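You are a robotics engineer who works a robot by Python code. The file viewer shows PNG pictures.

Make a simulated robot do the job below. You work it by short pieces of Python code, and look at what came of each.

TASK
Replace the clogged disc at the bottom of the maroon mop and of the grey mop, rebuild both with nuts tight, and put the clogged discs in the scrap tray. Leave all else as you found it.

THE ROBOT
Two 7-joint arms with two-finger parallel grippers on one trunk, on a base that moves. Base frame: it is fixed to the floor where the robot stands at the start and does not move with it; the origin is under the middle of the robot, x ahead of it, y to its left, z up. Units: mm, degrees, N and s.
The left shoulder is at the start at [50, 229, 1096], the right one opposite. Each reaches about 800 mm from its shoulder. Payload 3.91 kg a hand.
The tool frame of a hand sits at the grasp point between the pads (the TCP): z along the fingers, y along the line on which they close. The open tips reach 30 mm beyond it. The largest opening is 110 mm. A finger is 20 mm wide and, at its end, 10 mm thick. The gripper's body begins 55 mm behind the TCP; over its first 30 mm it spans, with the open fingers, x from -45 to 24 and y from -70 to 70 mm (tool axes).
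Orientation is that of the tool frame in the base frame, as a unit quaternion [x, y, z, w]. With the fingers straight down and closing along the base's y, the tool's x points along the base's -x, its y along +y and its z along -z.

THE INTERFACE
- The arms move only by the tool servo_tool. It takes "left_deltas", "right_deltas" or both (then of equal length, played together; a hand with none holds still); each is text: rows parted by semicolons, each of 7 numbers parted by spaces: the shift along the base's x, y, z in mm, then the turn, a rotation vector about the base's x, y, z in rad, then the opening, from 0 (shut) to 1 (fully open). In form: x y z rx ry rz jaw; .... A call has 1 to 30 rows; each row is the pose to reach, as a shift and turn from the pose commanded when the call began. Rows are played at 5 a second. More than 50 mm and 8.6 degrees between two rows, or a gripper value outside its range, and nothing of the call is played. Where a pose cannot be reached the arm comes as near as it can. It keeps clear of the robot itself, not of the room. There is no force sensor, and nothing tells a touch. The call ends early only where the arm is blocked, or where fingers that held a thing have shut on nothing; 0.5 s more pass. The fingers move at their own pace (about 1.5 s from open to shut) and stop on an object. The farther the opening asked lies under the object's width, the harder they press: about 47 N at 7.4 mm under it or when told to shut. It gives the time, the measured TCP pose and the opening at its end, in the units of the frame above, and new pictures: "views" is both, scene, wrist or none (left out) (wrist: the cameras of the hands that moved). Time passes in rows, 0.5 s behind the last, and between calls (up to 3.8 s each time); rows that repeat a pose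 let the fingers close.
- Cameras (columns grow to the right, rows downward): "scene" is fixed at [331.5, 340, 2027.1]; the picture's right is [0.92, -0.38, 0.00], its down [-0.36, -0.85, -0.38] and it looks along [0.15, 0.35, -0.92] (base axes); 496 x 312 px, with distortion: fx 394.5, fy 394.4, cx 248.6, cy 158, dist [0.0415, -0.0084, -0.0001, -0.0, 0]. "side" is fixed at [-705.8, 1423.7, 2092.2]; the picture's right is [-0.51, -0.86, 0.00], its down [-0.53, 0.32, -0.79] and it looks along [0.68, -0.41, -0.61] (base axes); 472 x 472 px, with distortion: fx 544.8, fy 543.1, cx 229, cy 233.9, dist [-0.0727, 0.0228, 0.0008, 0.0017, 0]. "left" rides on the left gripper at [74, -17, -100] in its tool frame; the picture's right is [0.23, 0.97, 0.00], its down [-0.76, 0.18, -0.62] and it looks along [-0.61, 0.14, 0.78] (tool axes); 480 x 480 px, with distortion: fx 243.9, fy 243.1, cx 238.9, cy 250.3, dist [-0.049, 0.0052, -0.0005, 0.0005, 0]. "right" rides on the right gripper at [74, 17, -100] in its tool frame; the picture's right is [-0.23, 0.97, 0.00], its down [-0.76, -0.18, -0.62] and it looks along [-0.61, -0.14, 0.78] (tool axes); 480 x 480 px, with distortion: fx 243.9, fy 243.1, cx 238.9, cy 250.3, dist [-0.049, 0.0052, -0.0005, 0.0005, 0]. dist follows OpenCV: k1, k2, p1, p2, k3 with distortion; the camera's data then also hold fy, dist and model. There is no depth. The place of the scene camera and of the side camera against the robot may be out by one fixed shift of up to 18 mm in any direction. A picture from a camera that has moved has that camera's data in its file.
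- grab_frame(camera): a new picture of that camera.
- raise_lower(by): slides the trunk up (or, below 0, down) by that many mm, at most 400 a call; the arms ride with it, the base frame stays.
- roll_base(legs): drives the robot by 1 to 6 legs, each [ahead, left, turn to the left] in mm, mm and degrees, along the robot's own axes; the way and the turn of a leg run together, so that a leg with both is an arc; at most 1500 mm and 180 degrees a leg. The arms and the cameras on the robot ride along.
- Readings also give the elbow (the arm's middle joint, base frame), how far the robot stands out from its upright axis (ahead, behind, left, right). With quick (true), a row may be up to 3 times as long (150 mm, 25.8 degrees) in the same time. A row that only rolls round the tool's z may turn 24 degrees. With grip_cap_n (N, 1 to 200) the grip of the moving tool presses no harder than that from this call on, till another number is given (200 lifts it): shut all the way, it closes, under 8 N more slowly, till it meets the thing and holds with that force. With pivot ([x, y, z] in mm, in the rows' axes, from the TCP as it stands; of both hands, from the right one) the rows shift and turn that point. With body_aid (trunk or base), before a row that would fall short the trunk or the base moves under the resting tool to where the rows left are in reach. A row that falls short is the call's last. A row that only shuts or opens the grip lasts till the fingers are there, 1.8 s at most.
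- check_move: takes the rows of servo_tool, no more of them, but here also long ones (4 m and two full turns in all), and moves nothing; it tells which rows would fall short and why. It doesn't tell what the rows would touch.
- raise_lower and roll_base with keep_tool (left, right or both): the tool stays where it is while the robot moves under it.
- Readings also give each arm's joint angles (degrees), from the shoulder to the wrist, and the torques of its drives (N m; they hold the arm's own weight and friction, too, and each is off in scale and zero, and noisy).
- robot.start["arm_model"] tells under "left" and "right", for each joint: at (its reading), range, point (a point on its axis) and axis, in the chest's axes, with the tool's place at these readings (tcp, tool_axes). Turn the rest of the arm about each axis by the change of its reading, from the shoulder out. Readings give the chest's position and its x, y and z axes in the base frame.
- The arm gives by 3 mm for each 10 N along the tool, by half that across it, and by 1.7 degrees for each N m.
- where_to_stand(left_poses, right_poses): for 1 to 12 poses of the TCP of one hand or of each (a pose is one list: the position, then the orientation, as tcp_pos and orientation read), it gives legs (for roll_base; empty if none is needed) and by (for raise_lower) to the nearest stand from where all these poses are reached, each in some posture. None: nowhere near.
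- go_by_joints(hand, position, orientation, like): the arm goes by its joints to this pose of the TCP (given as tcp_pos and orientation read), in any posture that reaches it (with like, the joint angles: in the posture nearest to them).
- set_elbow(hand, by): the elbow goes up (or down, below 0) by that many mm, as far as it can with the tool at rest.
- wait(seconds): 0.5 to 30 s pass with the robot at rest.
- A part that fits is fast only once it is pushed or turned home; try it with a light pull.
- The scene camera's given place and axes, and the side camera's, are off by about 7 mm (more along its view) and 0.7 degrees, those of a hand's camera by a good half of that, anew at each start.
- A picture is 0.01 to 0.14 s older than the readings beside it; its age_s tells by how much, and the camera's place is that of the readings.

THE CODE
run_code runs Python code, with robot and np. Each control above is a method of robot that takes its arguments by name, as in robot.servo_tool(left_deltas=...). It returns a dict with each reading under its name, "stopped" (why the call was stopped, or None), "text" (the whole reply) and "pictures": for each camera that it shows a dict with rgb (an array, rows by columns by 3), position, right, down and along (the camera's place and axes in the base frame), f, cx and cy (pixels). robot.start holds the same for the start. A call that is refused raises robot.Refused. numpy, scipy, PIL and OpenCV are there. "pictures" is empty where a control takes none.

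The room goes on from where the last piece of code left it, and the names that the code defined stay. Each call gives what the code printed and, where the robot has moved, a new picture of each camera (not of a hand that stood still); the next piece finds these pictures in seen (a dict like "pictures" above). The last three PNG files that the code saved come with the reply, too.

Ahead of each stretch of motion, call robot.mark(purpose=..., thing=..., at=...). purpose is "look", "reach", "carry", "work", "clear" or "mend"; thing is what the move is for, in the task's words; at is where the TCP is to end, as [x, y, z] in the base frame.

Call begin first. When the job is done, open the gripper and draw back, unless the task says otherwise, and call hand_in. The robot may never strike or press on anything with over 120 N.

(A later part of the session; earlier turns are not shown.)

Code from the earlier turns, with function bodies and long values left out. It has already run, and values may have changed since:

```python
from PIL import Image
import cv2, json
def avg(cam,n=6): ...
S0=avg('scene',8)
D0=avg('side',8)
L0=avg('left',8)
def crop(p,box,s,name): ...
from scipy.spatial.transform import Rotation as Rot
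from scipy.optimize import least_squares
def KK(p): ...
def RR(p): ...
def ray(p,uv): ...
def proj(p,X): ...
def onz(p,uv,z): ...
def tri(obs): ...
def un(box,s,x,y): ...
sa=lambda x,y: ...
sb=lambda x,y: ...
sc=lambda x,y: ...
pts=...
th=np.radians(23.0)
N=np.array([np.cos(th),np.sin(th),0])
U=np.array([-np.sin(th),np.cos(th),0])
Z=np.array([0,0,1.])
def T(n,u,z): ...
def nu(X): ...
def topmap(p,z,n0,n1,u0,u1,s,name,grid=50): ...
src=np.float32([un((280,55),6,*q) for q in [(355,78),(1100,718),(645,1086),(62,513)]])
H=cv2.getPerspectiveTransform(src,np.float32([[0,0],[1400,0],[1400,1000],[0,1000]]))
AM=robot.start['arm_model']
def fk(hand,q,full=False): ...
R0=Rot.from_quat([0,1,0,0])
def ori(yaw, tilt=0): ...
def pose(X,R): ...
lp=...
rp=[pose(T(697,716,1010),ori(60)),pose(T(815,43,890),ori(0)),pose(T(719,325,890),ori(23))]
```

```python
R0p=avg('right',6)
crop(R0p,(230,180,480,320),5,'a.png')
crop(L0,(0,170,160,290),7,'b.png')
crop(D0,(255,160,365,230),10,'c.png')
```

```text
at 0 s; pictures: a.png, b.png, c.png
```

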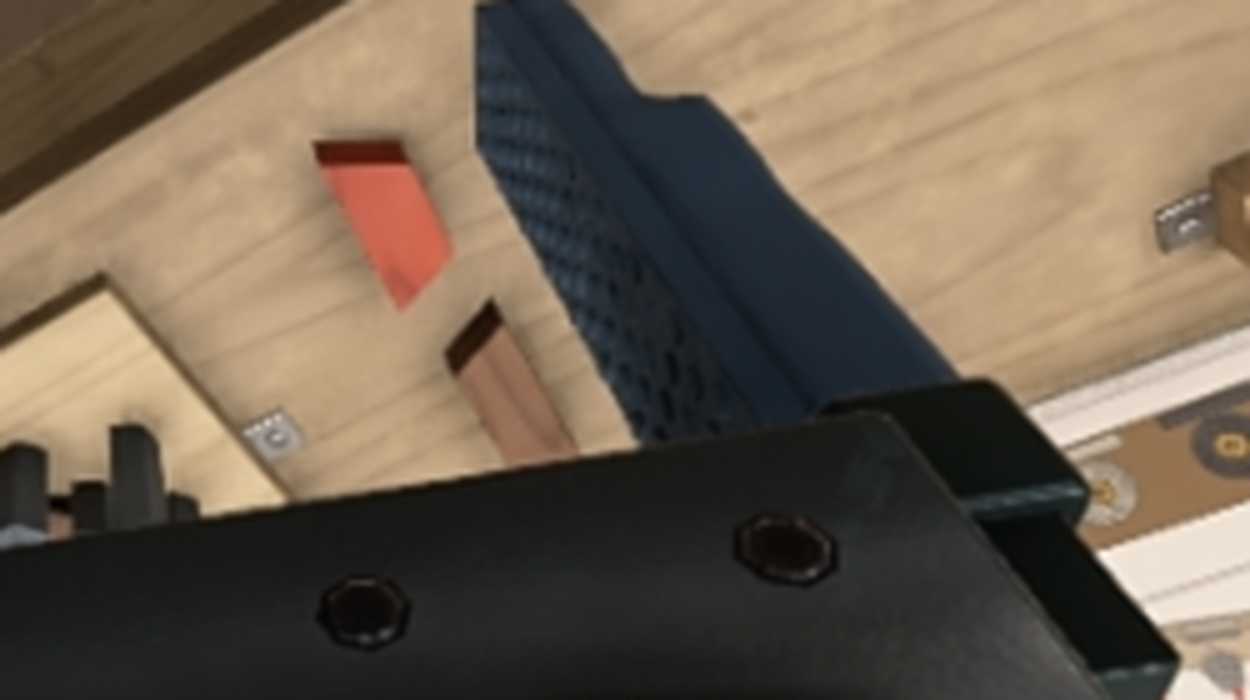

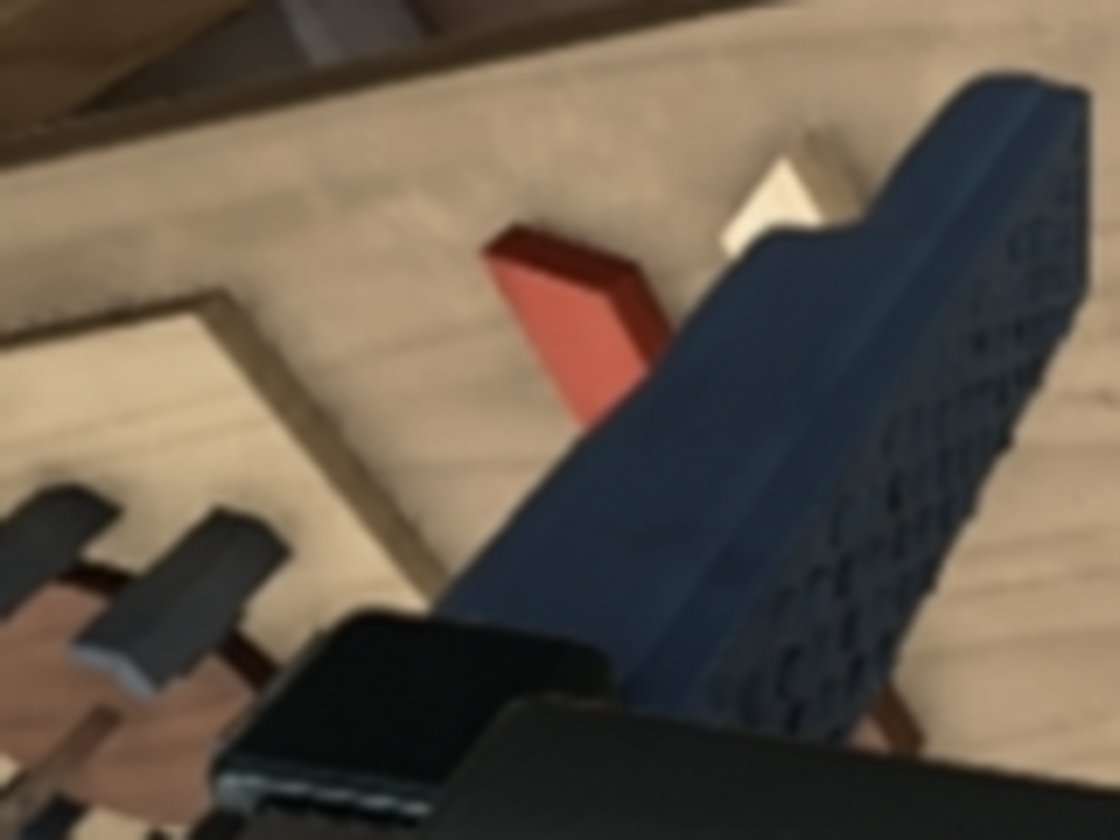

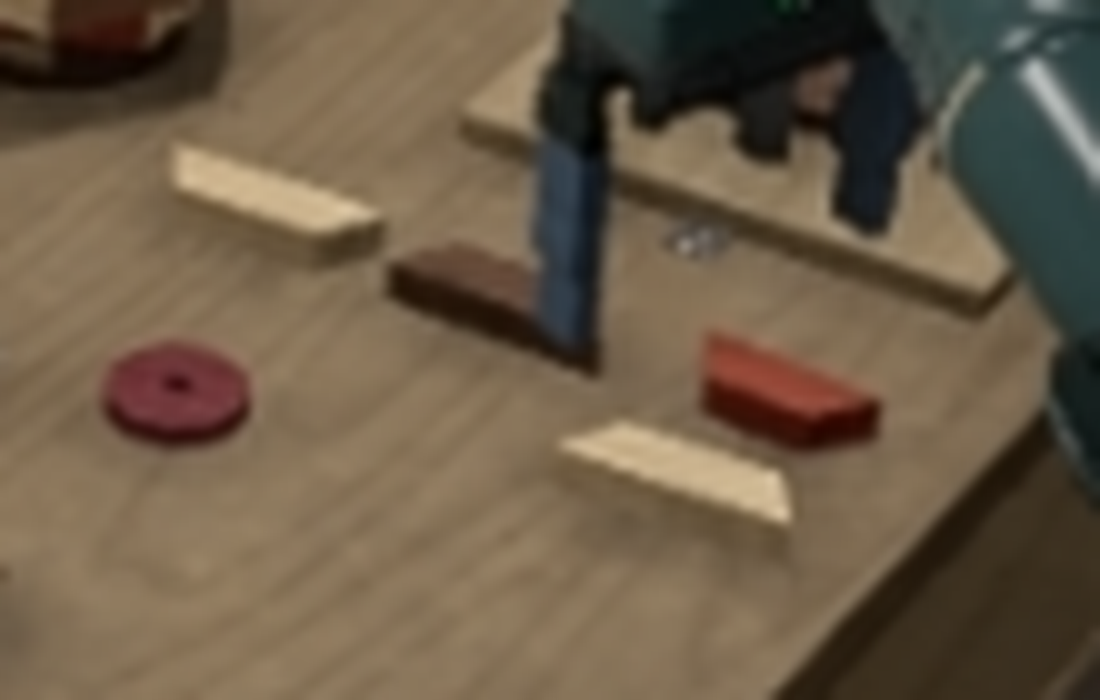

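```python
S0['cam']='scene';D0['cam']='side';L0['cam']='left';R0p['cam']='right'
CAL={c:np.zeros(6) for c in ['scene','side','left','right']}
def cor(p,c=None):
    c=CAL[p['cam']] if c is None else c
    if '_R' not in p: p['_R']=RR(p)
    R=p['_R']; q=dict(p); q['position']=p['position']+R.T@c[3:]
    R2=Rot.from_rotvec(np.radians(c[:3])).as_matrix()@R
    q['right'],q['down'],q['along']=R2; q.pop('_R'); return q
OBS={}
def ob(name,p,box,s,x,y,w=0.4): OBS.setdefault(name,[]).append((p,np.array(un(box,s,x,y)),w))
for k,v in pts.items():
    if k=='white2': continue
    for p,uv in v: OBS.setdefault(k,[]).append((p,np.array(uv,float),0.4))
for k,xy in dict(gdisc=(897,181),mdisc=(182,488),h1=(944,417),h2=(786,437),h3=(632,457),hs1=(1044,367),hs2=(522,437)).items(): ob(k,L0,(150,200),6,*xy)
ob('hs1',S0,(140,80),6,902,595);ob('hs2',S0,(140,80),6,1201,862);ob('hs2',R0p,(230,180),5,1188,224)
ob('red1',R0p,(230,180),5,319,163);ob('red1',L0,(0,170),7,481,254);ob('red1',D0,(255,160),10,882,402)
ob('red2',R0p,(230,180),5,409,166);ob('red2',L0,(0,170),7,607,292);ob('red2',D0,(255,160),10,808,413)
ob('bd',R0p,(230,180),5,100,286);ob('bd',L0,(0,170),7,193,309);ob('bd',D0,(255,160),10,979,293)
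ob('bs',R0p,(230,180),5,277,438);ob('bs',D0,(255,160),10,697,238)
ZG=[['maroon','grey','white'],['c1','c2','c3','c4'],['h1','h2','h3'],['gdisc','mdisc'],['screw','hs1','hs2','bs']]
LM={}
def BA(verbose=True):
    names=[k for k in OBS if len(OBS[k])>=2]; cams=list(CAL)
    x0=np.concatenate([CAL[c] for c in cams]+[LM[k] if k in LM else tri([(cor(p),uv) for p,uv,w in OBS[k]])[0] for k in names])
    pics={}
    for i,k in enumerate(names):
        for p,uv,w in OBS[k]: pics.setdefault(id(p),(p,[]))[1].append((i,uv,w))
    def f(x):
        C={c:x[6*i:6*i+6] for i,c in enumerate(cams)}; X=x[24:].reshape(-1,3); r=[]
        for c in cams:
            s=(0.5,10) if c in('scene','side') else (0.3,2.5)
            r+=[C[c][:3]/s[0],C[c][3:]/s[1]]
        for p,l in pics.values():
            uv=np.atleast_2d(proj(cor(p,C[p['cam']]),X[[a[0] for a in l]]))
            r.append(((uv-np.array([a[1] for a in l]))/np.array([a[2] for a in l])[:,None]).ravel())
        for g in ZG:
            z=np.array([X[names.index(k),2] for k in g if k in names]); r.append((z-z.mean())/0.3)
        return np.concatenate(r)
    s=least_squares(f,x0,loss='soft_l1',f_scale=2.); sd=np.sqrt(np.diag(np.linalg.inv(s.jac.T@s.jac)))
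    for i,c in enumerate(cams):
        CAL[c]=s.x[6*i:6*i+6]
        if verbose: print(c,np.round(CAL[c],2).tolist(),np.round(sd[6*i:6*i+6],2).tolist())
    for i,k in enumerate(names):
        LM[k]=s.x[24+3*i:27+3*i]
        if verbose: print(k,nu(LM[k]),sd[24+3*i:27+3*i],[round(float(np.linalg.norm(proj(cor(p),LM[k])-uv)),1) for p,uv,w in OBS[k]])
BA()
```

```text
scene [0.26, -0.28, 0.17, 8.14, 5.59, -4.93] [0.32, 0.33, 0.23, 7.07, 6.85, 5.04]
side [0.25, -0.13, -0.57, 0.47, 4.52, -3.2] [0.21, 0.2, 0.27, 7.48, 7.55, 9.24]
left [-0.06, 0.23, -0.34, -1.12, -0.42, -0.84] [0.23, 0.24, 0.2, 2.32, 2.12, 2.22]
right [-0.03, -0.19, 0.44, 1.9, -0.12, 0.47] [0.25, 0.25, 0.25, 2.53, 2.19, 2.25]
maroon [702.8 708.6 957.5] [3.4 4.4 3.4] [0.1, 0.1]
grey [703.1 593.  957.5] [3.2 4.  3.4] [0.1, 0.1]
white [702.9 477.7 957.5] [2.8 3.7 3.3] [0.1, 0.1, 0.0]
c1 [652.6 763.2 871.2] [3.6 4.6 3.7] [0.0, 0.0]
c2 [751.3 763.2 871.2] [3.7 4.7 3.7] [0.1, 0.1]
c3 [652.  422.6 871.2] [2.8 3.4 3.7] [0.2, 0.3, 0.1]
c4 [751.3 423.5 871.2] [3.2 3.6 3.7] [0.3, 0.2]
screw [702.2 411.8 838. ] [3.  3.7 4.2] [0.1, 0.1]
gdisc [726.  308.7 848. ] [3.1 3.2 3.9] [0.1, 0.1, 0.0]
h1 [832.5 322.4 856.3] [3.4 3.4 3.9] [0.1, 0.1, 0.1]
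h2 [832.5 261.9 856.3] [3.5 3.3 3.9] [0.1, 0.1, 0.0]
h3 [832.7 201.7 856.3] [3.5 3.1 3.9] [0.1, 0.1, 0.0]
mdisc [825.7  18.  848. ] [3.9 3.  4. ] [0.2, 0.1, 0.2]
hs1 [831.2 364.6 838. ] [3.6 3.9 4.2] [0.1, 0.2]
hs2 [831.8 158.8 838. ] [3.8 3.2 4.2] [0.3, 0.4, 0.1]
red1 [ 586.1 -127.8  851.8] [3.5 2.8 4.5] [0.3, 0.4, 0.2]
red2 [605.2 -99.9 852.6] [3.4 2.7 4.4] [0.4, 0.5, 0.3]
bd [ 588.  -229.1  847.3] [4.2 3.4 5.2] [0.3, 0.1, 0.6]
bs [ 712.5 -213.8  838. ] [4.5 3.2 4.2] [0.1, 0.3]
at 0 s; pictures: none, as the robot has not moved
```

```python
tgt=T(285,515,0)[:2]; a=np.radians(23); s_,c_=np.sin(a)/a,(1-np.cos(a))/a
leg=np.linalg.solve([[s_,-c_],[c_,s_]],tgt); print(tgt,leg)
robot.mark(purpose='reach',thing='nut of the maroon mop',at=[float(v) for v in T(663,920,1166)])
r=robot.roll_base(legs=[[float(leg[0]),float(leg[1]),23.0]]); print(r['text']); last=r
print(nu(np.array(r['chest position'])))
```

```text
[ 61.1 585.4] [177.8 565.3]
t: 5.7
left_tcp_pos: [244.7, 1115.6, 1165.7]
left_orientation: [-0.2, 0.98, 0.0, -0.001]
left_width: 110.0
left_joint angles: [-8.5, 125.9, 26.6, 91.5, 126.8, -102.2, 16.9]
left_joint torques: [5.5, 9.53, 4.72, -4.07, 0.08, -0.01, -0.02]
left_elbow: [-41.9, 1068.6, 1278.9]
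right_tcp_pos: [421.6, 797.0, 1157.4]
right_orientation: [-0.202, 0.979, 0.0, 0.0]
right_width: 110.0
right_joint angles: [111.1, 1.0, -69.9, 71.3, 105.1, -115.2, 77.5]
right_joint torques: [11.3, 2.37, 4.55, -0.58, -0.02, 0.08, -0.01]
right_elbow: [451.0, 527.3, 1214.6]
trunk travel left (down, up): [-316.0, 187.0]
robot x, y, heading: [55.4, 590.0, 23.5]
stands out: [459.0, 295.0, 545.0, 295.0]
chest position: [56.3, 594.2, 1096.0]
chest axes: [[0.9192, 0.3937, -0.0001], [-0.3937, 0.9192, -0.0002], [0.0, 0.0002, 1.0]]
[ 284.  525. 1096.]
at 6 s; pictures: scene, right, left, side
```

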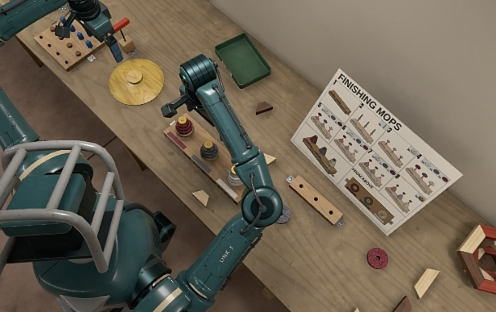

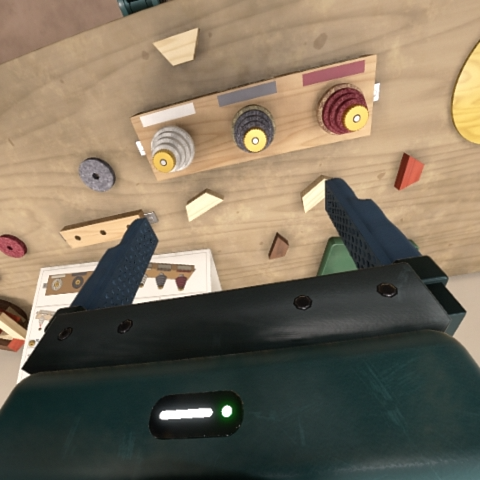

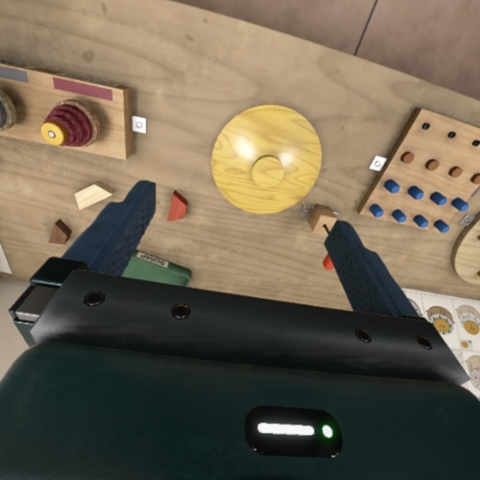

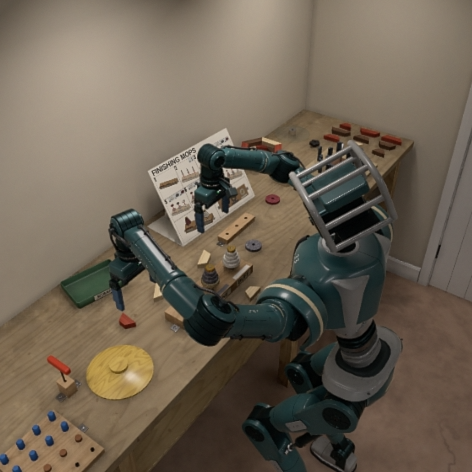

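```python
def snap(cam,n=4):
    p=avg(cam,n); p['cam']=cam
    if cam in('left','right'):
        p['tcp']=np.array(last[cam+'_tcp_pos']); p['q']=np.array(last[cam+'_orientation']); p['w']=last[cam+'_width']; p['j']=last[cam+'_joint angles']
    return p
L1=snap('left');R1=snap('right')
for p in [L0,L1,R0p,R1]:
    if 'tcp' not in p: p['tcp']=np.array(robot.start[p['cam']+'_tcp_pos']);p['q']=np.array(robot.start[p['cam']+'_orientation'])
    Rt=Rot.from_quat(p['q']).as_matrix(); print(Rt.T@(p['position']-p['tcp']), np.round(RR(p)@Rt,4).tolist())
print(seen['left']['position'],L1['position'])
crop(R1,(225,45,395,165),8,'a.png')
crop(R1,(0,95,200,270),6,'b.png')
crop(L1,(0,60,200,250),6,'c.png')
```

```text
[  72.8  -18.5 -100. ] [[0.2275, 0.9738, 0.0012], [-0.7626, 0.1789, -0.6216], [-0.6055, 0.1406, 0.7834]]
[ 73.3 -18.6 -99.3] [[0.228, 0.9737, 0.0023], [-0.761, 0.1797, -0.6233], [-0.6073, 0.1404, 0.782]]
[  72.3   16.8 -101.3] [[-0.2269, 0.9739, -0.0012], [-0.7619, -0.1783, -0.6227], [-0.6066, -0.1404, 0.7825]]
[ 73.1  17.4 -99.6] [[-0.2297, 0.9733, 0.0007], [-0.7612, -0.1792, -0.6232], [-0.6064, -0.1437, 0.782]]
[ 184.7 1069.8 1265.1] [ 184.7 1069.8 1265.1]
at 6 s; pictures: a.png, b.png, c.png
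```

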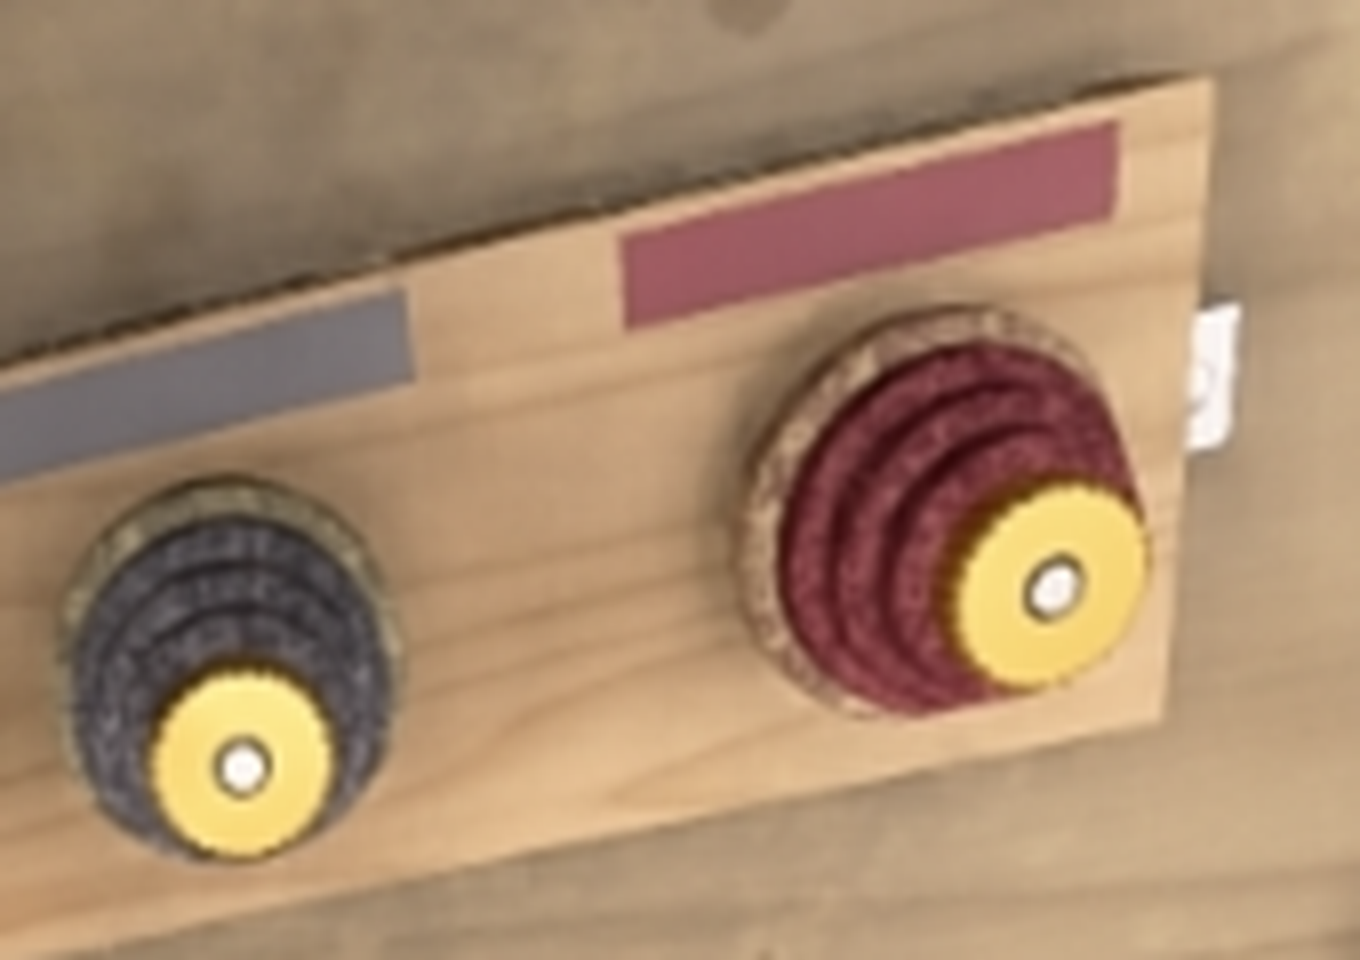

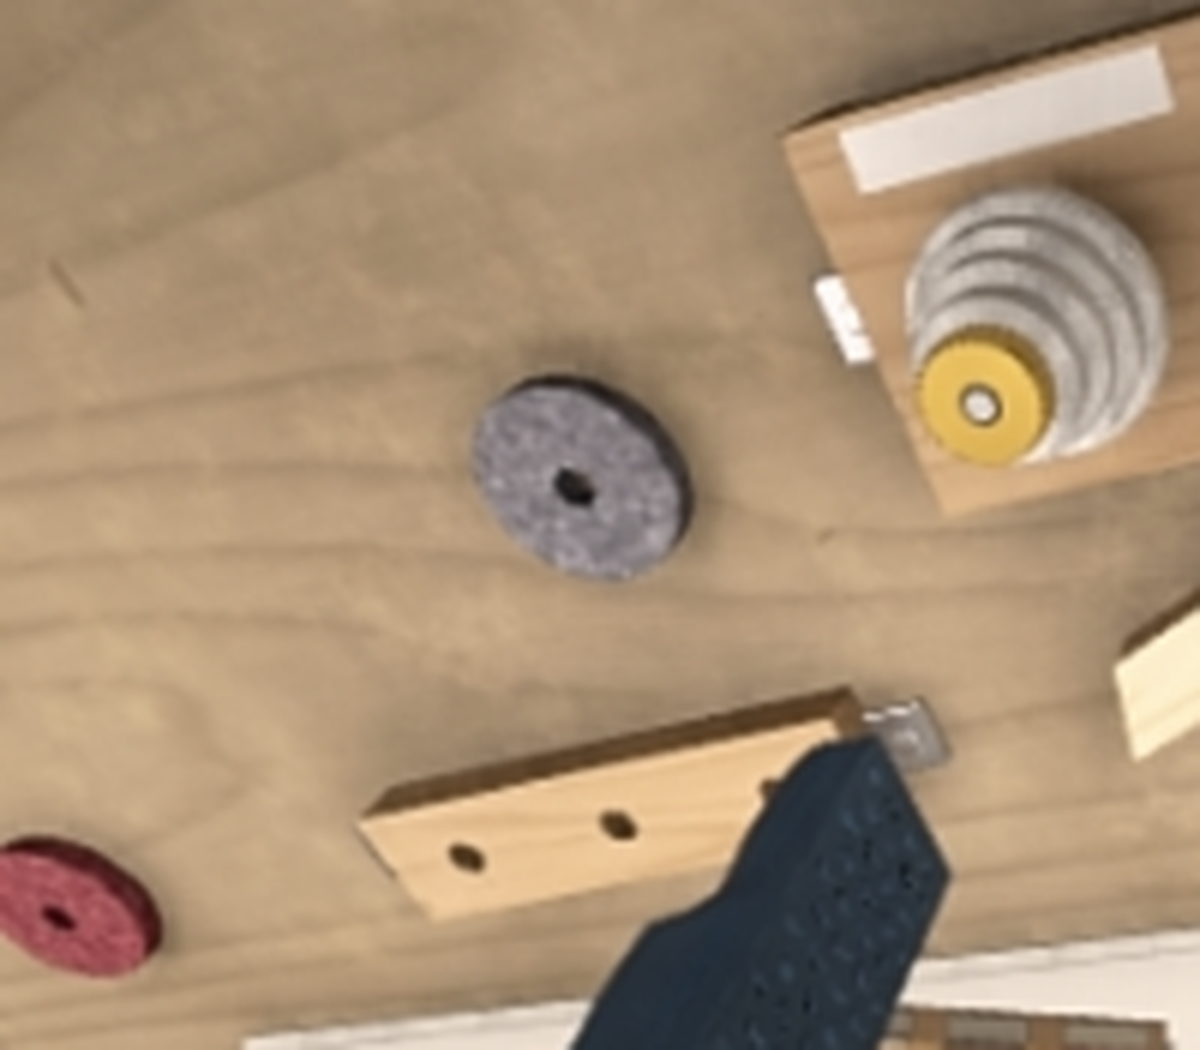

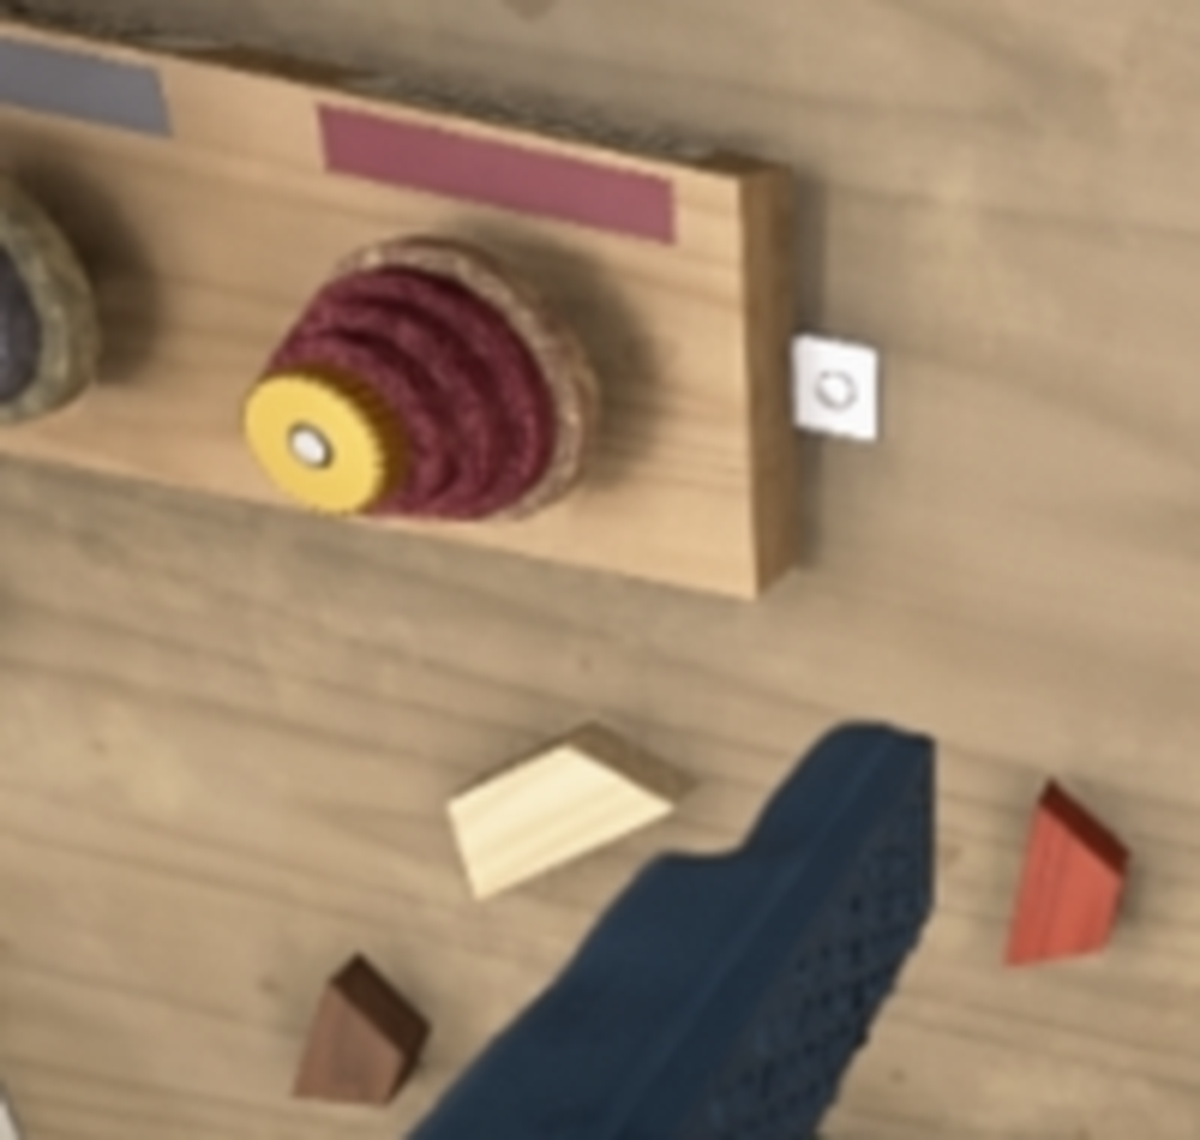

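```python
def obs(p,box,s,w=0.3,**kw):
    for k,xy in kw.items(): ob(k,p,box,s,*xy,w=w)
obs(R1,(225,45),8,maroon=(1054,587),grey=(243,767),c1=(1214,76),c2=(1164,720),m1=(1119,121),m2=(1114,215),m3=(625,331),m4=(620,238),g1=(407,288),g2=(416,380))
obs(R1,(0,95),6,white=(980,404),gdisc=(574,487),mdisc=(58,917),h2=(619,825),h3=(467,858),c3=(781,139),c4=(949,518),hs1=(906,737),w1=(1157,45),w2=(1173,108),w3=(864,194),w4=(839,133))
obs(L1,(0,60),6,maroon=(311,445),c1=(740,179),c2=(757,599),m1=(673,181),m2=(677,244),m3=(327,170),m4=(317,103),g1=(158,69),g2=(174,137),screwL=(836,389))
obs(L0,(340,150),8,w1=(648,302),w2=(632,357),w3=(263,413),w4=(272,354),g4=(806,279),g3=(787,333))
obs(D0,(160,235),10,w=0.5,screwL=(150,929),m1=(312,868),m2=(286,851),m3=(451,697),m4=(477,713),g1=(545,646),g2=(519,631),g3=(665,489),g4=(691,505),w1=(752,448),w2=(727,433),w3=(870,296),w4=(897,311))
obs(S0,(160,105),10,w=0.5,m1=(70,289),m2=(101,262),m3=(267,419),m4=(238,445),g1=(315,518),g2=(345,491),g3=(518,657),g4=(489,685),w1=(565,760),w2=(596,731),w3=(781,908),w4=(749,937))
ZG[1]+=['m1','m2','m3','m4','g1','g2','g3','g4','w1','w2','w3','w4']; ZG[4]+=['screwL']
BA()
```

```text
scene [0.18, -0.26, 0.17, 10.35, 8.24, -2.0] [0.28, 0.27, 0.12, 5.88, 6.21, 2.75]
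side [0.19, -0.03, -0.61, 4.87, 4.81, 2.12] [0.19, 0.16, 0.17, 5.17, 6.02, 4.95]
left [0.09, 0.2, -0.28, -2.69, -0.48, 1.23] [0.16, 0.14, 0.07, 2.19, 1.81, 1.9]
right [0.01, -0.09, 0.39, 3.64, 0.24, -2.06] [0.18, 0.09, 0.08, 2.25, 1.83, 1.94]
maroon [702.8 705.5 958. ] [2.1 2.2 1.9] [0.1, 0.0, 0.0, 0.1]
grey [703.2 590.3 958. ] [2.2 2.3 2. ] [0.2, 0.1, 0.0]
white [702.9 475.  958. ] [2.2 2.3 1.9] [0.2, 0.1, 0.1, 0.0]
c1 [652.9 760.2 872.3] [2.2 2.2 1.9] [0.1, 0.1, 0.2, 0.3]
c2 [751.9 760.2 872.4] [2.3 2.3 1.9] [0.2, 0.3, 0.2, 0.2]
c3 [653.5 420.6 872.3] [2.3 2.3 1.9] [0.5, 0.0, 0.7, 0.3]
c4 [752.2 421.3 872.4] [2.4 2.4 1.9] [0.4, 0.2, 0.2]
screw [701.7 408.7 841.2] [2.4 2.5 2.2] [0.2, 0.1]
gdisc [725.6 306.8 849.7] [2.4 2.4 2.1] [0.3, 0.1, 0.2, 0.1]
h1 [832.1 320.5 858.2] [2.7 2.6 2.1] [0.1, 0.2, 0.1]
h2 [832.1 260.3 858.2] [2.7 2.6 2.1] [0.1, 0.1, 0.1, 0.0]
h3 [832.4 200.1 858.2] [2.7 2.6 2.1] [0.1, 0.1, 0.1, 0.1]
mdisc [825.7  17.7 849.7] [2.9 2.8 2.2] [0.3, 0.0, 0.2, 0.1]
hs1 [830.3 362.  841.2] [2.6 2.6 2.2] [0.4, 0.2, 0.1]
hs2 [830.6 158.4 841.3] [2.8 2.7 2.2] [0.5, 0.2, 0.3]
red1 [ 586.8 -126.7  853.7] [2.7 2.6 2.4] [0.6, 0.8, 0.3]
red2 [605.7 -98.8 854.9] [2.6 2.6 2.4] [0.1, 0.3, 0.4]
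bd [ 589.4 -228.7  848.1] [2.9 2.8 2.6] [0.6, 0.3, 0.5]
bs [ 711.7 -212.4  841.2] [3.1 2.8 2.2] [0.1, 0.3]
m1 [656.2 745.4 872.5] [2.2 2.2 1.9] [0.0, 0.1, 0.7, 0.2]
m2 [669.1 745.4 872.5] [2.2 2.2 1.9] [0.1, 0.1, 0.1, 0.1]
m3 [669.5 665.4 872.5] [2.2 2.2 1.9] [0.1, 0.1, 0.5, 0.2]
m4 [656.2 665.7 872.5] [2.2 2.2 1.9] [0.1, 0.1, 0.3, 0.1]
g1 [656.  630.6 872.5] [2.2 2.2 1.9] [0.1, 0.1, 0.5, 0.3]
g2 [669.4 630.5 872.4] [2.2 2.3 1.9] [0.0, 0.1, 0.5, 0.1]
w1 [656.1 515.7 872.5] [2.2 2.3 1.9] [0.2, 0.3, 0.7, 0.1]
w2 [669.3 515.3 872.6] [2.2 2.3 1.9] [0.3, 0.4, 0.4, 0.0]
w3 [669.9 435.  872.5] [2.3 2.3 1.9] [0.1, 0.2, 0.7, 0.3]
w4 [655.9 435.1 872.4] [2.3 2.3 1.9] [0.1, 0.1, 0.2, 0.1]
screwL [702.4 772.  841.2] [2.3 2.3 2.2] [0.0, 0.2]
g4 [656.8 550.3 872.4] [2.3 2.4 1.9] [0.1, 0.5, 0.1]
g3 [669.4 550.  872.4] [2.3 2.4 1.9] [0.0, 0.1, 0.1]
at 6 s; pictures: none, as the robot has not moved
```

```python
def circ(C,r,n=90,R=np.eye(3)):
    a=np.linspace(0,2*np.pi,n,endpoint=False); return np.array(C)+r*(np.outer(np.cos(a),R[:,0])+np.outer(np.sin(a),R[:,1]))
def overlay(p,box,s,name,curves=(),gamma=1.0):
    im=Image.fromarray((255*(p['rgb']/255.)**gamma).astype(np.uint8)).crop(box); im=np.array(im.resize((im.width*s,im.height*s),Image.BICUBIC)); q=cor(p)
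    cols=[(0,255,0),(0,255,255),(255,0,255),(0,120,255)]
    for i,c in enumerate(curves):
        for uv in np.atleast_2d(proj(q,c)):
            cv2.circle(im,(int(round((uv[0]+.5-box[0])*s)),int(round((uv[1]+.5-box[1])*s))),1 if len(np.atleast_2d(c))>12 else 3,cols[i%4],-1)
    if name: Image.fromarray(im).save(name)
    return im
def at(X,z): return np.array([X[0],X[1],z])
def mopc(X,z0=958):
    return [circ(at(X,z0),15,40),circ(at(X,z0-12),18,40),circ(at(X,z0-24),22,40),circ(at(X,z0-36),26,40),circ(at(X,z0-48),30,40),circ(at(X,z0-60),30,40)]
overlay(L0,(372,195,440,255),14,'a.png',mopc(LM['white']))
overlay(L1,(30,90,110,155),14,'b.png',mopc(LM['maroon']),0.7)
def toolpts(p,X): return p['tcp']+Rot.from_quat(p['q']).apply(X)
tips=[[x,y,z] for x in(-10,10) for y in(-55,55) for z in (30,0,-30)]
Image.fromarray(np.vstack([overlay(p,(90,160,390,300),5,None,[toolpts(p,tips)],0.6) for p in (L1,R1)])).save('c.png')
```

```text
at 6 s; pictures: a.png, b.png, c.png
```

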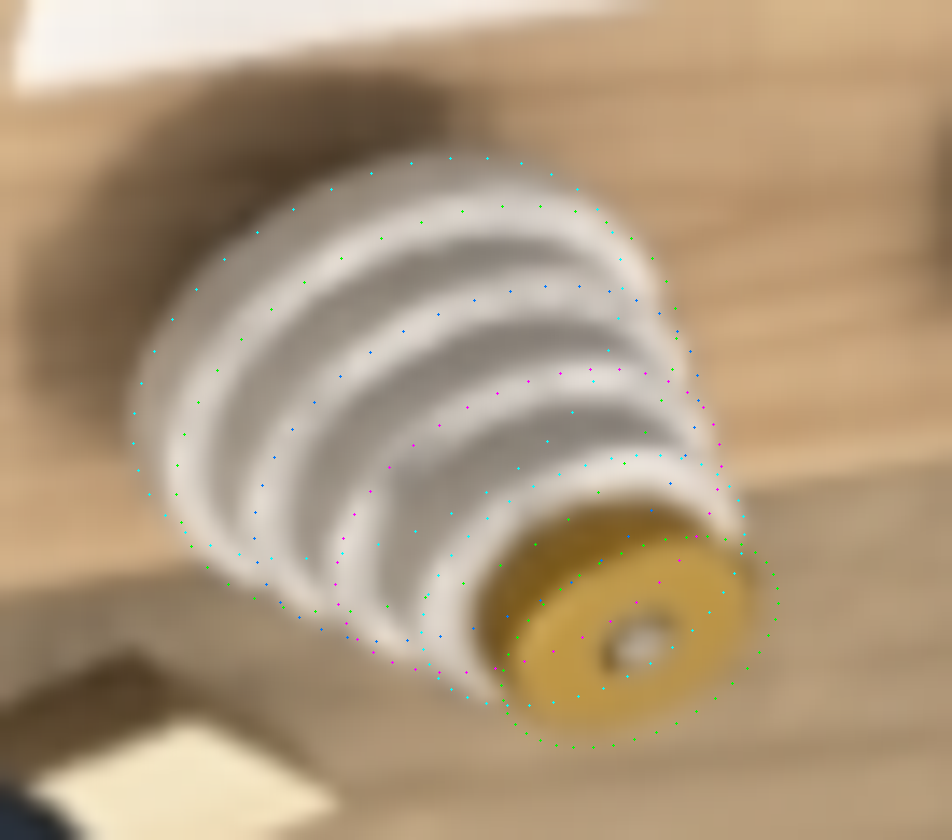

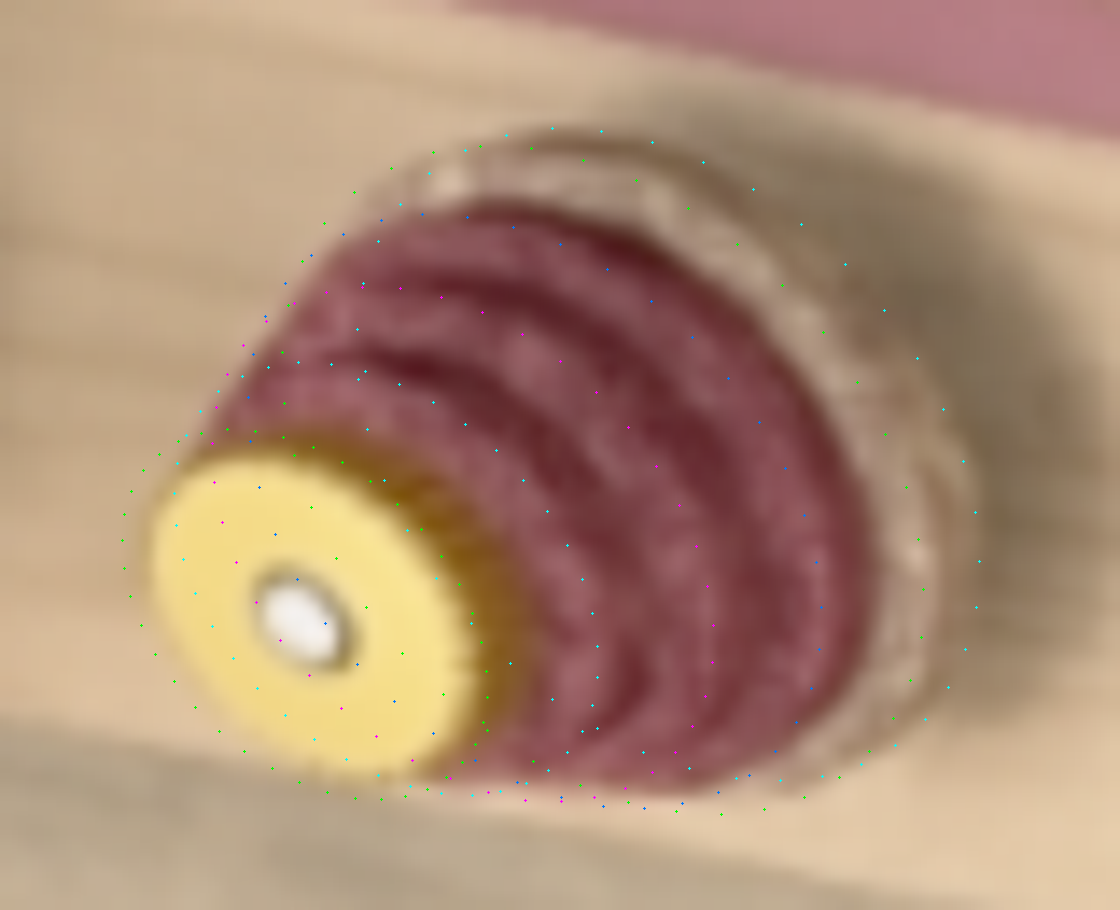

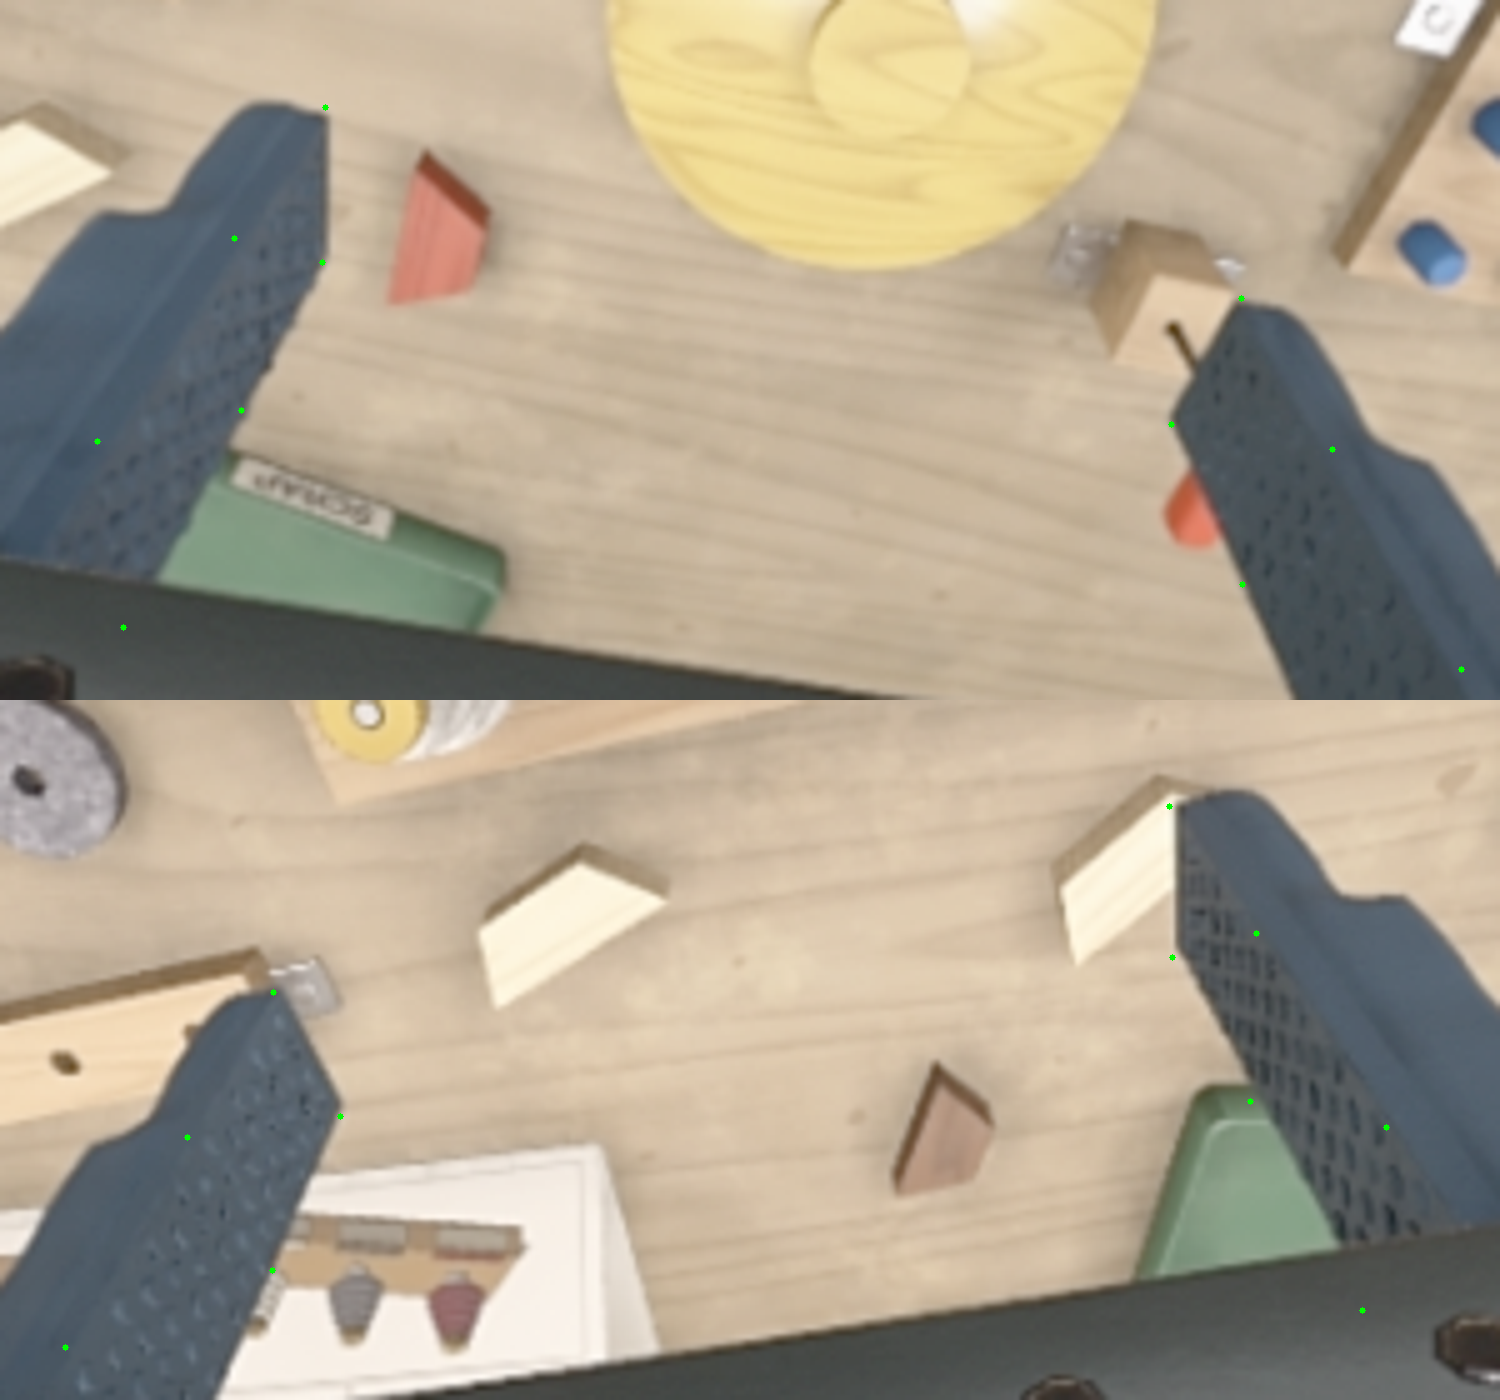

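```python
CMD={h:dict(p=np.array(last[h+'_tcp_pos']),R=ori(23.2),w=110.) for h in('left','right')}
LOG=[]
def ease(n,a=0.25,b=0.25):
    t=(np.arange(400)+.5)/400; v=np.minimum(1,np.minimum(t/a if a else 1,(1-t)/b if b else 1)); s=np.r_[0,np.cumsum(v*np.ones(400))]; s/=s[-1]
    return np.interp(np.arange(1,n+1)/n,np.linspace(0,1,401),s)
def path(h,wps,R=None,w=None,v=42,n=None,blend=40,start=None,rspan=(0,1),wspan=(0,1),a=0.2,b=0.25):
    st=start or (CMD[h]['p'],CMD[h]['R'],CMD[h]['w'])
    P=[np.array(st[0],float)]+[np.array(q,float) for q in wps]; pl=[P[0]]
    for i in range(1,len(P)-1):
        d0=P[i-1]-P[i]; d1=P[i+1]-P[i]; l0,l1=np.linalg.norm(d0),np.linalg.norm(d1)
        bl=blend[i-1] if hasattr(blend,'__len__') else blend
        A=P[i]+d0/l0*min(bl,l0*(1 if i==1 else .5)); B=P[i]+d1/l1*min(bl,l1*(1 if i==len(P)-2 else .5))
        pl+=[(1-t)**2*A+2*t*(1-t)*P[i]+t*t*B for t in np.linspace(0,1,15)]
    pl.append(P[-1]); pl=np.array(pl); L=np.r_[0,np.cumsum(np.linalg.norm(np.diff(pl,axis=0),axis=1)+1e-9)]
    R=st[1] if R is None else R; w=st[2] if w is None else w
    rv=(R*st[1].inv()).as_rotvec() if isinstance(R,Rot) else np.radians([0,0,R])
    k=1/(1-a/2-b/2)
    if n is None: n=int(np.ceil(max(L[-1]*k/v,np.degrees(np.linalg.norm(rv))*k/8.4/(rspan[1]-rspan[0]),1)))
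    rows=[]
    for s in ease(n,a,b):
        sr=np.clip((s-rspan[0])/(rspan[1]-rspan[0]),0,1); sw=np.clip((s-wspan[0])/(wspan[1]-wspan[0]),0,1)
        rows.append((np.array([np.interp(s*L[-1],L,pl[:,j]) for j in range(3)]),Rot.from_rotvec(rv*sr)*st[1],st[2]+(w-st[2])*sw))
    return rows
def txt(h,rows):
    c=CMD[h]
    return '; '.join(' '.join(['%.3f'%v for v in p-c['p']]+['%.6f'%v for v in (R*c['R'].inv()).as_rotvec()]+['%.4f'%np.clip(w/110,0,1)]) for p,R,w in rows)
def args(left,right):
    n=max(len(left or []),len(right or [])); d={}
    for h,rows in(('left',left),('right',right)):
        if rows: d[h+'_deltas']=txt(h,rows+[rows[-1]]*(n-len(rows)))
    return d
def check(left=None,right=None): print(robot.check_move(**args(left,right))['text'])
def yawof(R): x=-R.as_matrix()[:,0]; return np.degrees(np.arctan2(x[1],x[0]))
def go(left=None,right=None,**kw):
    global last
    r=robot.servo_tool(**args(left,right),**kw); last=r
    for h,rows in(('left',left),('right',right)):
        if rows:
            prev=dict(CMD[h]); CMD[h]=dict(p=rows[-1][0],R=rows[-1][1],w=rows[-1][2]); LOG.append((h,prev,rows,r))
            e=np.array(r[h+'_tcp_pos'])-CMD[h]['p']; er=np.degrees((Rot.from_quat(r[h+'_orientation'])*CMD[h]['R'].inv()).as_rotvec())
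            print('t',r['t'],h,len(rows),'cmd',nu(CMD[h]['p']),'yaw %.0f'%yawof(CMD[h]['R']),'err',nu(e),nu(er),'w',r[h+'_width'],'\n   j',r[h+'_joint angles'],'tq',r[h+'_joint torques'],'elb',nu(np.array(r[h+'_elbow'])),'chest',r['chest position'][2])
    if r['stopped']: print(r['text']); raise RuntimeError('stopped: '+str(r['stopped']))
    return r
def mark(purpose,thing,X): robot.mark(purpose=purpose,thing=thing,at=[round(float(v),1) for v in X])
def here(h,w=None): return (CMD[h]['p'],CMD[h]['R'],CMD[h]['w'] if w is None else w)
def roll(st,deg,dz=0,step=23.5):
    n=int(np.ceil(abs(deg)/step/0.9)); return [(st[0]+Z*dz*s,Rot.from_euler('z',deg*s,degrees=True)*st[1],st[2]) for s in ease(n,.1,.1)]
def sim(h,rows,q=None):
    q=np.array(last[h+'_joint angles'] if q is None else q,float); C=np.array(last['chest position']); A=np.array(last['chest axes']); out=[]
    for p,R,w in rows:
        def e(q):
            X,Rt=fk(h,q); return np.r_[X-A@(p-C),200*Rot.from_matrix(Rt@(A@R.as_matrix()).T).as_rotvec()]
        for it in range(6):
            e0=e(q); J=np.array([(e(q+np.eye(7)[i]*.01)-e0)/.01 for i in range(7)]).T; q=q-np.linalg.pinv(J)@e0
        out.append(q.copy())
    return np.array(out)
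M=LM['maroon']
l=path('left',[at(M,1025)],R=-150,w=50,a=.1,b=.15); rr=path('right',[at(LM['mdisc'],950)],R=ori(23),w=85,n=len(l))
print(len(l)); print(sim('left',path('left',[at(M,975)]))[-1]); print(sim('right',rr)[-1])
check(l,rr)
l2=l[1::3]+[l[-1]]+path('left',[at(M,978)],start=l[-1]); l2+=roll(l2[-1],300); check(l2)
```

```text
21
[-38.3 150.5  36.5 110.9 128.6 -60.4  49.3]
[ 88.3  54.7 -76.   51.9  81.4 -99.2  -3.4]
every row is in reach
left hand would fall short: row 24, 25 (row 24: joint 2, 7 at its end (1 is at the shoulder); short by 2.0 mm and 22.0 degrees; another posture of the arm reaches the last pose; with body_aid the robot looks for a place from which the rows are in reach)
at 6 s; pictures: scene, side
```

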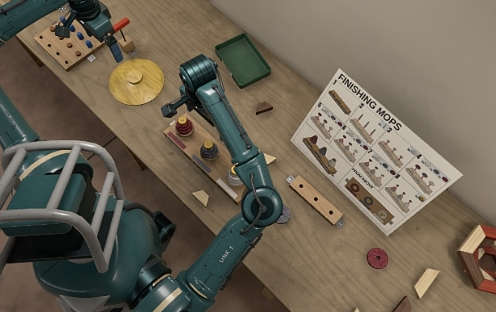

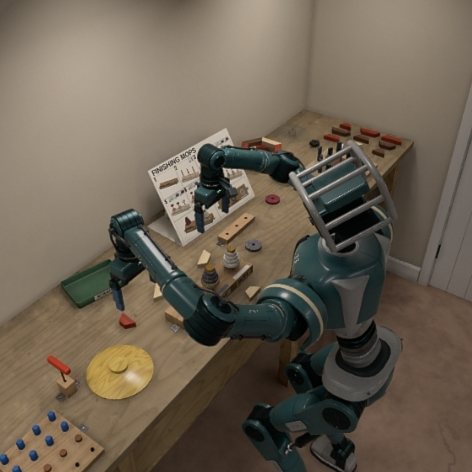

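```python
def ik(h,p,R,elz,q0,dz=0):
    C=np.array(last['chest position'])+Z*dz; A=np.array(last['chest axes'])
    def e(q):
        X,Rt,Pp=fk(h,q,True); return np.r_[X-A@(p-C),200*Rot.from_matrix(Rt@(A@R.as_matrix()).T).as_rotvec(),0.02*(Pp[3][2]+C[2]-elz)]
    s=least_squares(e,q0); return s.x,round(np.linalg.norm(s.fun[:6]),1),nu(A.T@fk(h,s.x,True)[2][3]+C)
for dz in (0,90):
  for elz in (1100,1170):
    print(dz,elz)
    for nm,p,R in [('mar hi',at(M,1025),ori(23)),('mar lo',at(M,930),ori(23)),('grey',at(LM['grey'],980),ori(23)),('park1',T(595,620,870),ori(23)),('park4',T(595,840,870),ori(23)),('tray',T(1015,775,870),ori(23,35)),('martilt',at(M,930),ori(23,35))]:
        print('  ',nm,*ik('left',p,R,elz,[90,50,-80,100,90,-90,50],dz))
```

```text
0 1100
   mar hi [  89.    42.6  -66.3  107.9   96.7 -112.1   66.3] 0.0 [ 573.4  951.2 1099.9]
   mar lo [ 90.7  47.1 -86.3 112.2  92.  -93.7  65. ] 0.0 [ 558.3  968.3 1099.9]
   grey [  89.9   25.5  -76.3  102.9   93.  -103.3   77.6] 0.0 [ 621.1  870.8 1099.9]
   park1 [ 91.6  35.3 -99.4 129.5  85.6 -82.6  94.3] 0.0 [ 597.2  917.9 1099.9]
   park4 [  99.8   82.3 -108.6  133.5   84.8  -82.7   51.1] 0.0 [ 393.  1059.  1099.9]
   tray [  92.5   22.5 -115.3   45.8   92.2  -42.3   29.3] 0.0 [ 626.4  856.8 1099.9]
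   martilt [ 91.6  55.2 -94.2 136.1  53.8 -82.5  83.9] 0.0 [ 525.8  997.9 1099.9]
0 1170
   mar hi [108.7  45.5 -91.1 107.9 106.3 -97.6  63.3] 0.0 [ 552.2  961.7 1169.9]
   mar lo [ 110.3   45.1 -110.2  112.2  101.2  -79.7   63.4] 0.0 [ 552.8  961.1 1169.9]
   grey [105.3  26.6 -94.7 102.9 103.8 -89.1  75.5] 0.0 [ 609.3  875.8 1169.9]
   park1 [ 107.4   31.1 -115.2  129.5   91.7  -68.4   94.6] 0.0 [ 597.5  899.7 1169.9]
   park4 [ 145.2   71.9 -159.6  133.5   90.3  -68.5   51.8] 0.0 [ 406.6 1046.8 1169.9]
   tray [ 105.6    1.8 -180.5   45.9  182.9  -24.7   -4.3] 0.0 [ 637.1  765.2 1159.8]
   martilt [ 113.5   51.4 -117.8  136.1   57.   -71.    92. ] 0.0 [ 526.3  986.  1169.9]
90 1100
   mar hi [  66.9   40.9  -55.8  112.1   79.9 -113.2   63.7] 0.0 [ 562.6  945.2 1099.9]
   mar lo [ 66.8  45.4 -74.  111.   74.6 -94.8  62.5] 0.0 [ 547.4  962.  1099.9]
   grey [  71.5   24.7  -71.   104.6   76.  -104.4   75.1] 0.0 [ 609.5  867.2 1099.9]
   park1 [ 71.6  35.3 -97.6 124.4  67.2 -83.8  91.2] 0.0 [ 583.   917.6 1099.9]
   park4 [ 21.7  74.  -42.7 128.1  65.8 -83.9  47.9] 0.0 [ 382.3 1048.6 1099.9]
   tray [ 73.1  18.5 -85.4  33.9  68.5 -43.   22.6] 0.0 [ 620.8  834.3 1099.9]
   martilt [ 63.7  54.1 -84.2 132.3  33.7 -81.8  80.4] 0.0 [ 510.9  994.  1099.9]
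90 1170
   mar hi [ 85.   46.5 -78.4 112.1  89.7 -98.7  65.1] 0.0 [ 559.9  966.  1169.9]
   mar lo [ 86.7  46.3 -98.4 111.   84.  -80.8  65.1] 0.0 [ 560.4  965.4 1169.9]
   grey [ 86.7  27.1 -89.1 104.6  87.  -90.2  77.2] 0.0 [ 617.5  878.4 1169.9]
   park1 [  88.5   31.1 -115.2  124.4   73.4  -69.6   96.5] 0.0 [ 607.4  899.5 1169.9]
   park4 [  84.    77.9 -111.4  128.1   71.3  -69.7   53.7] 0.0 [ 414.3 1053.6 1169.9]
   tray [  90.7    5.7 -167.3   34.   161.1  -22.7    5.6] 0.0 [ 642.3  781.4 1169.9]
   martilt [  87.5   52.2 -110.3  132.3   37.   -73.2   92.7] 0.0 [ 536.7  988.3 1169.9]
at 6 s; pictures: none, as the robot has not moved
```

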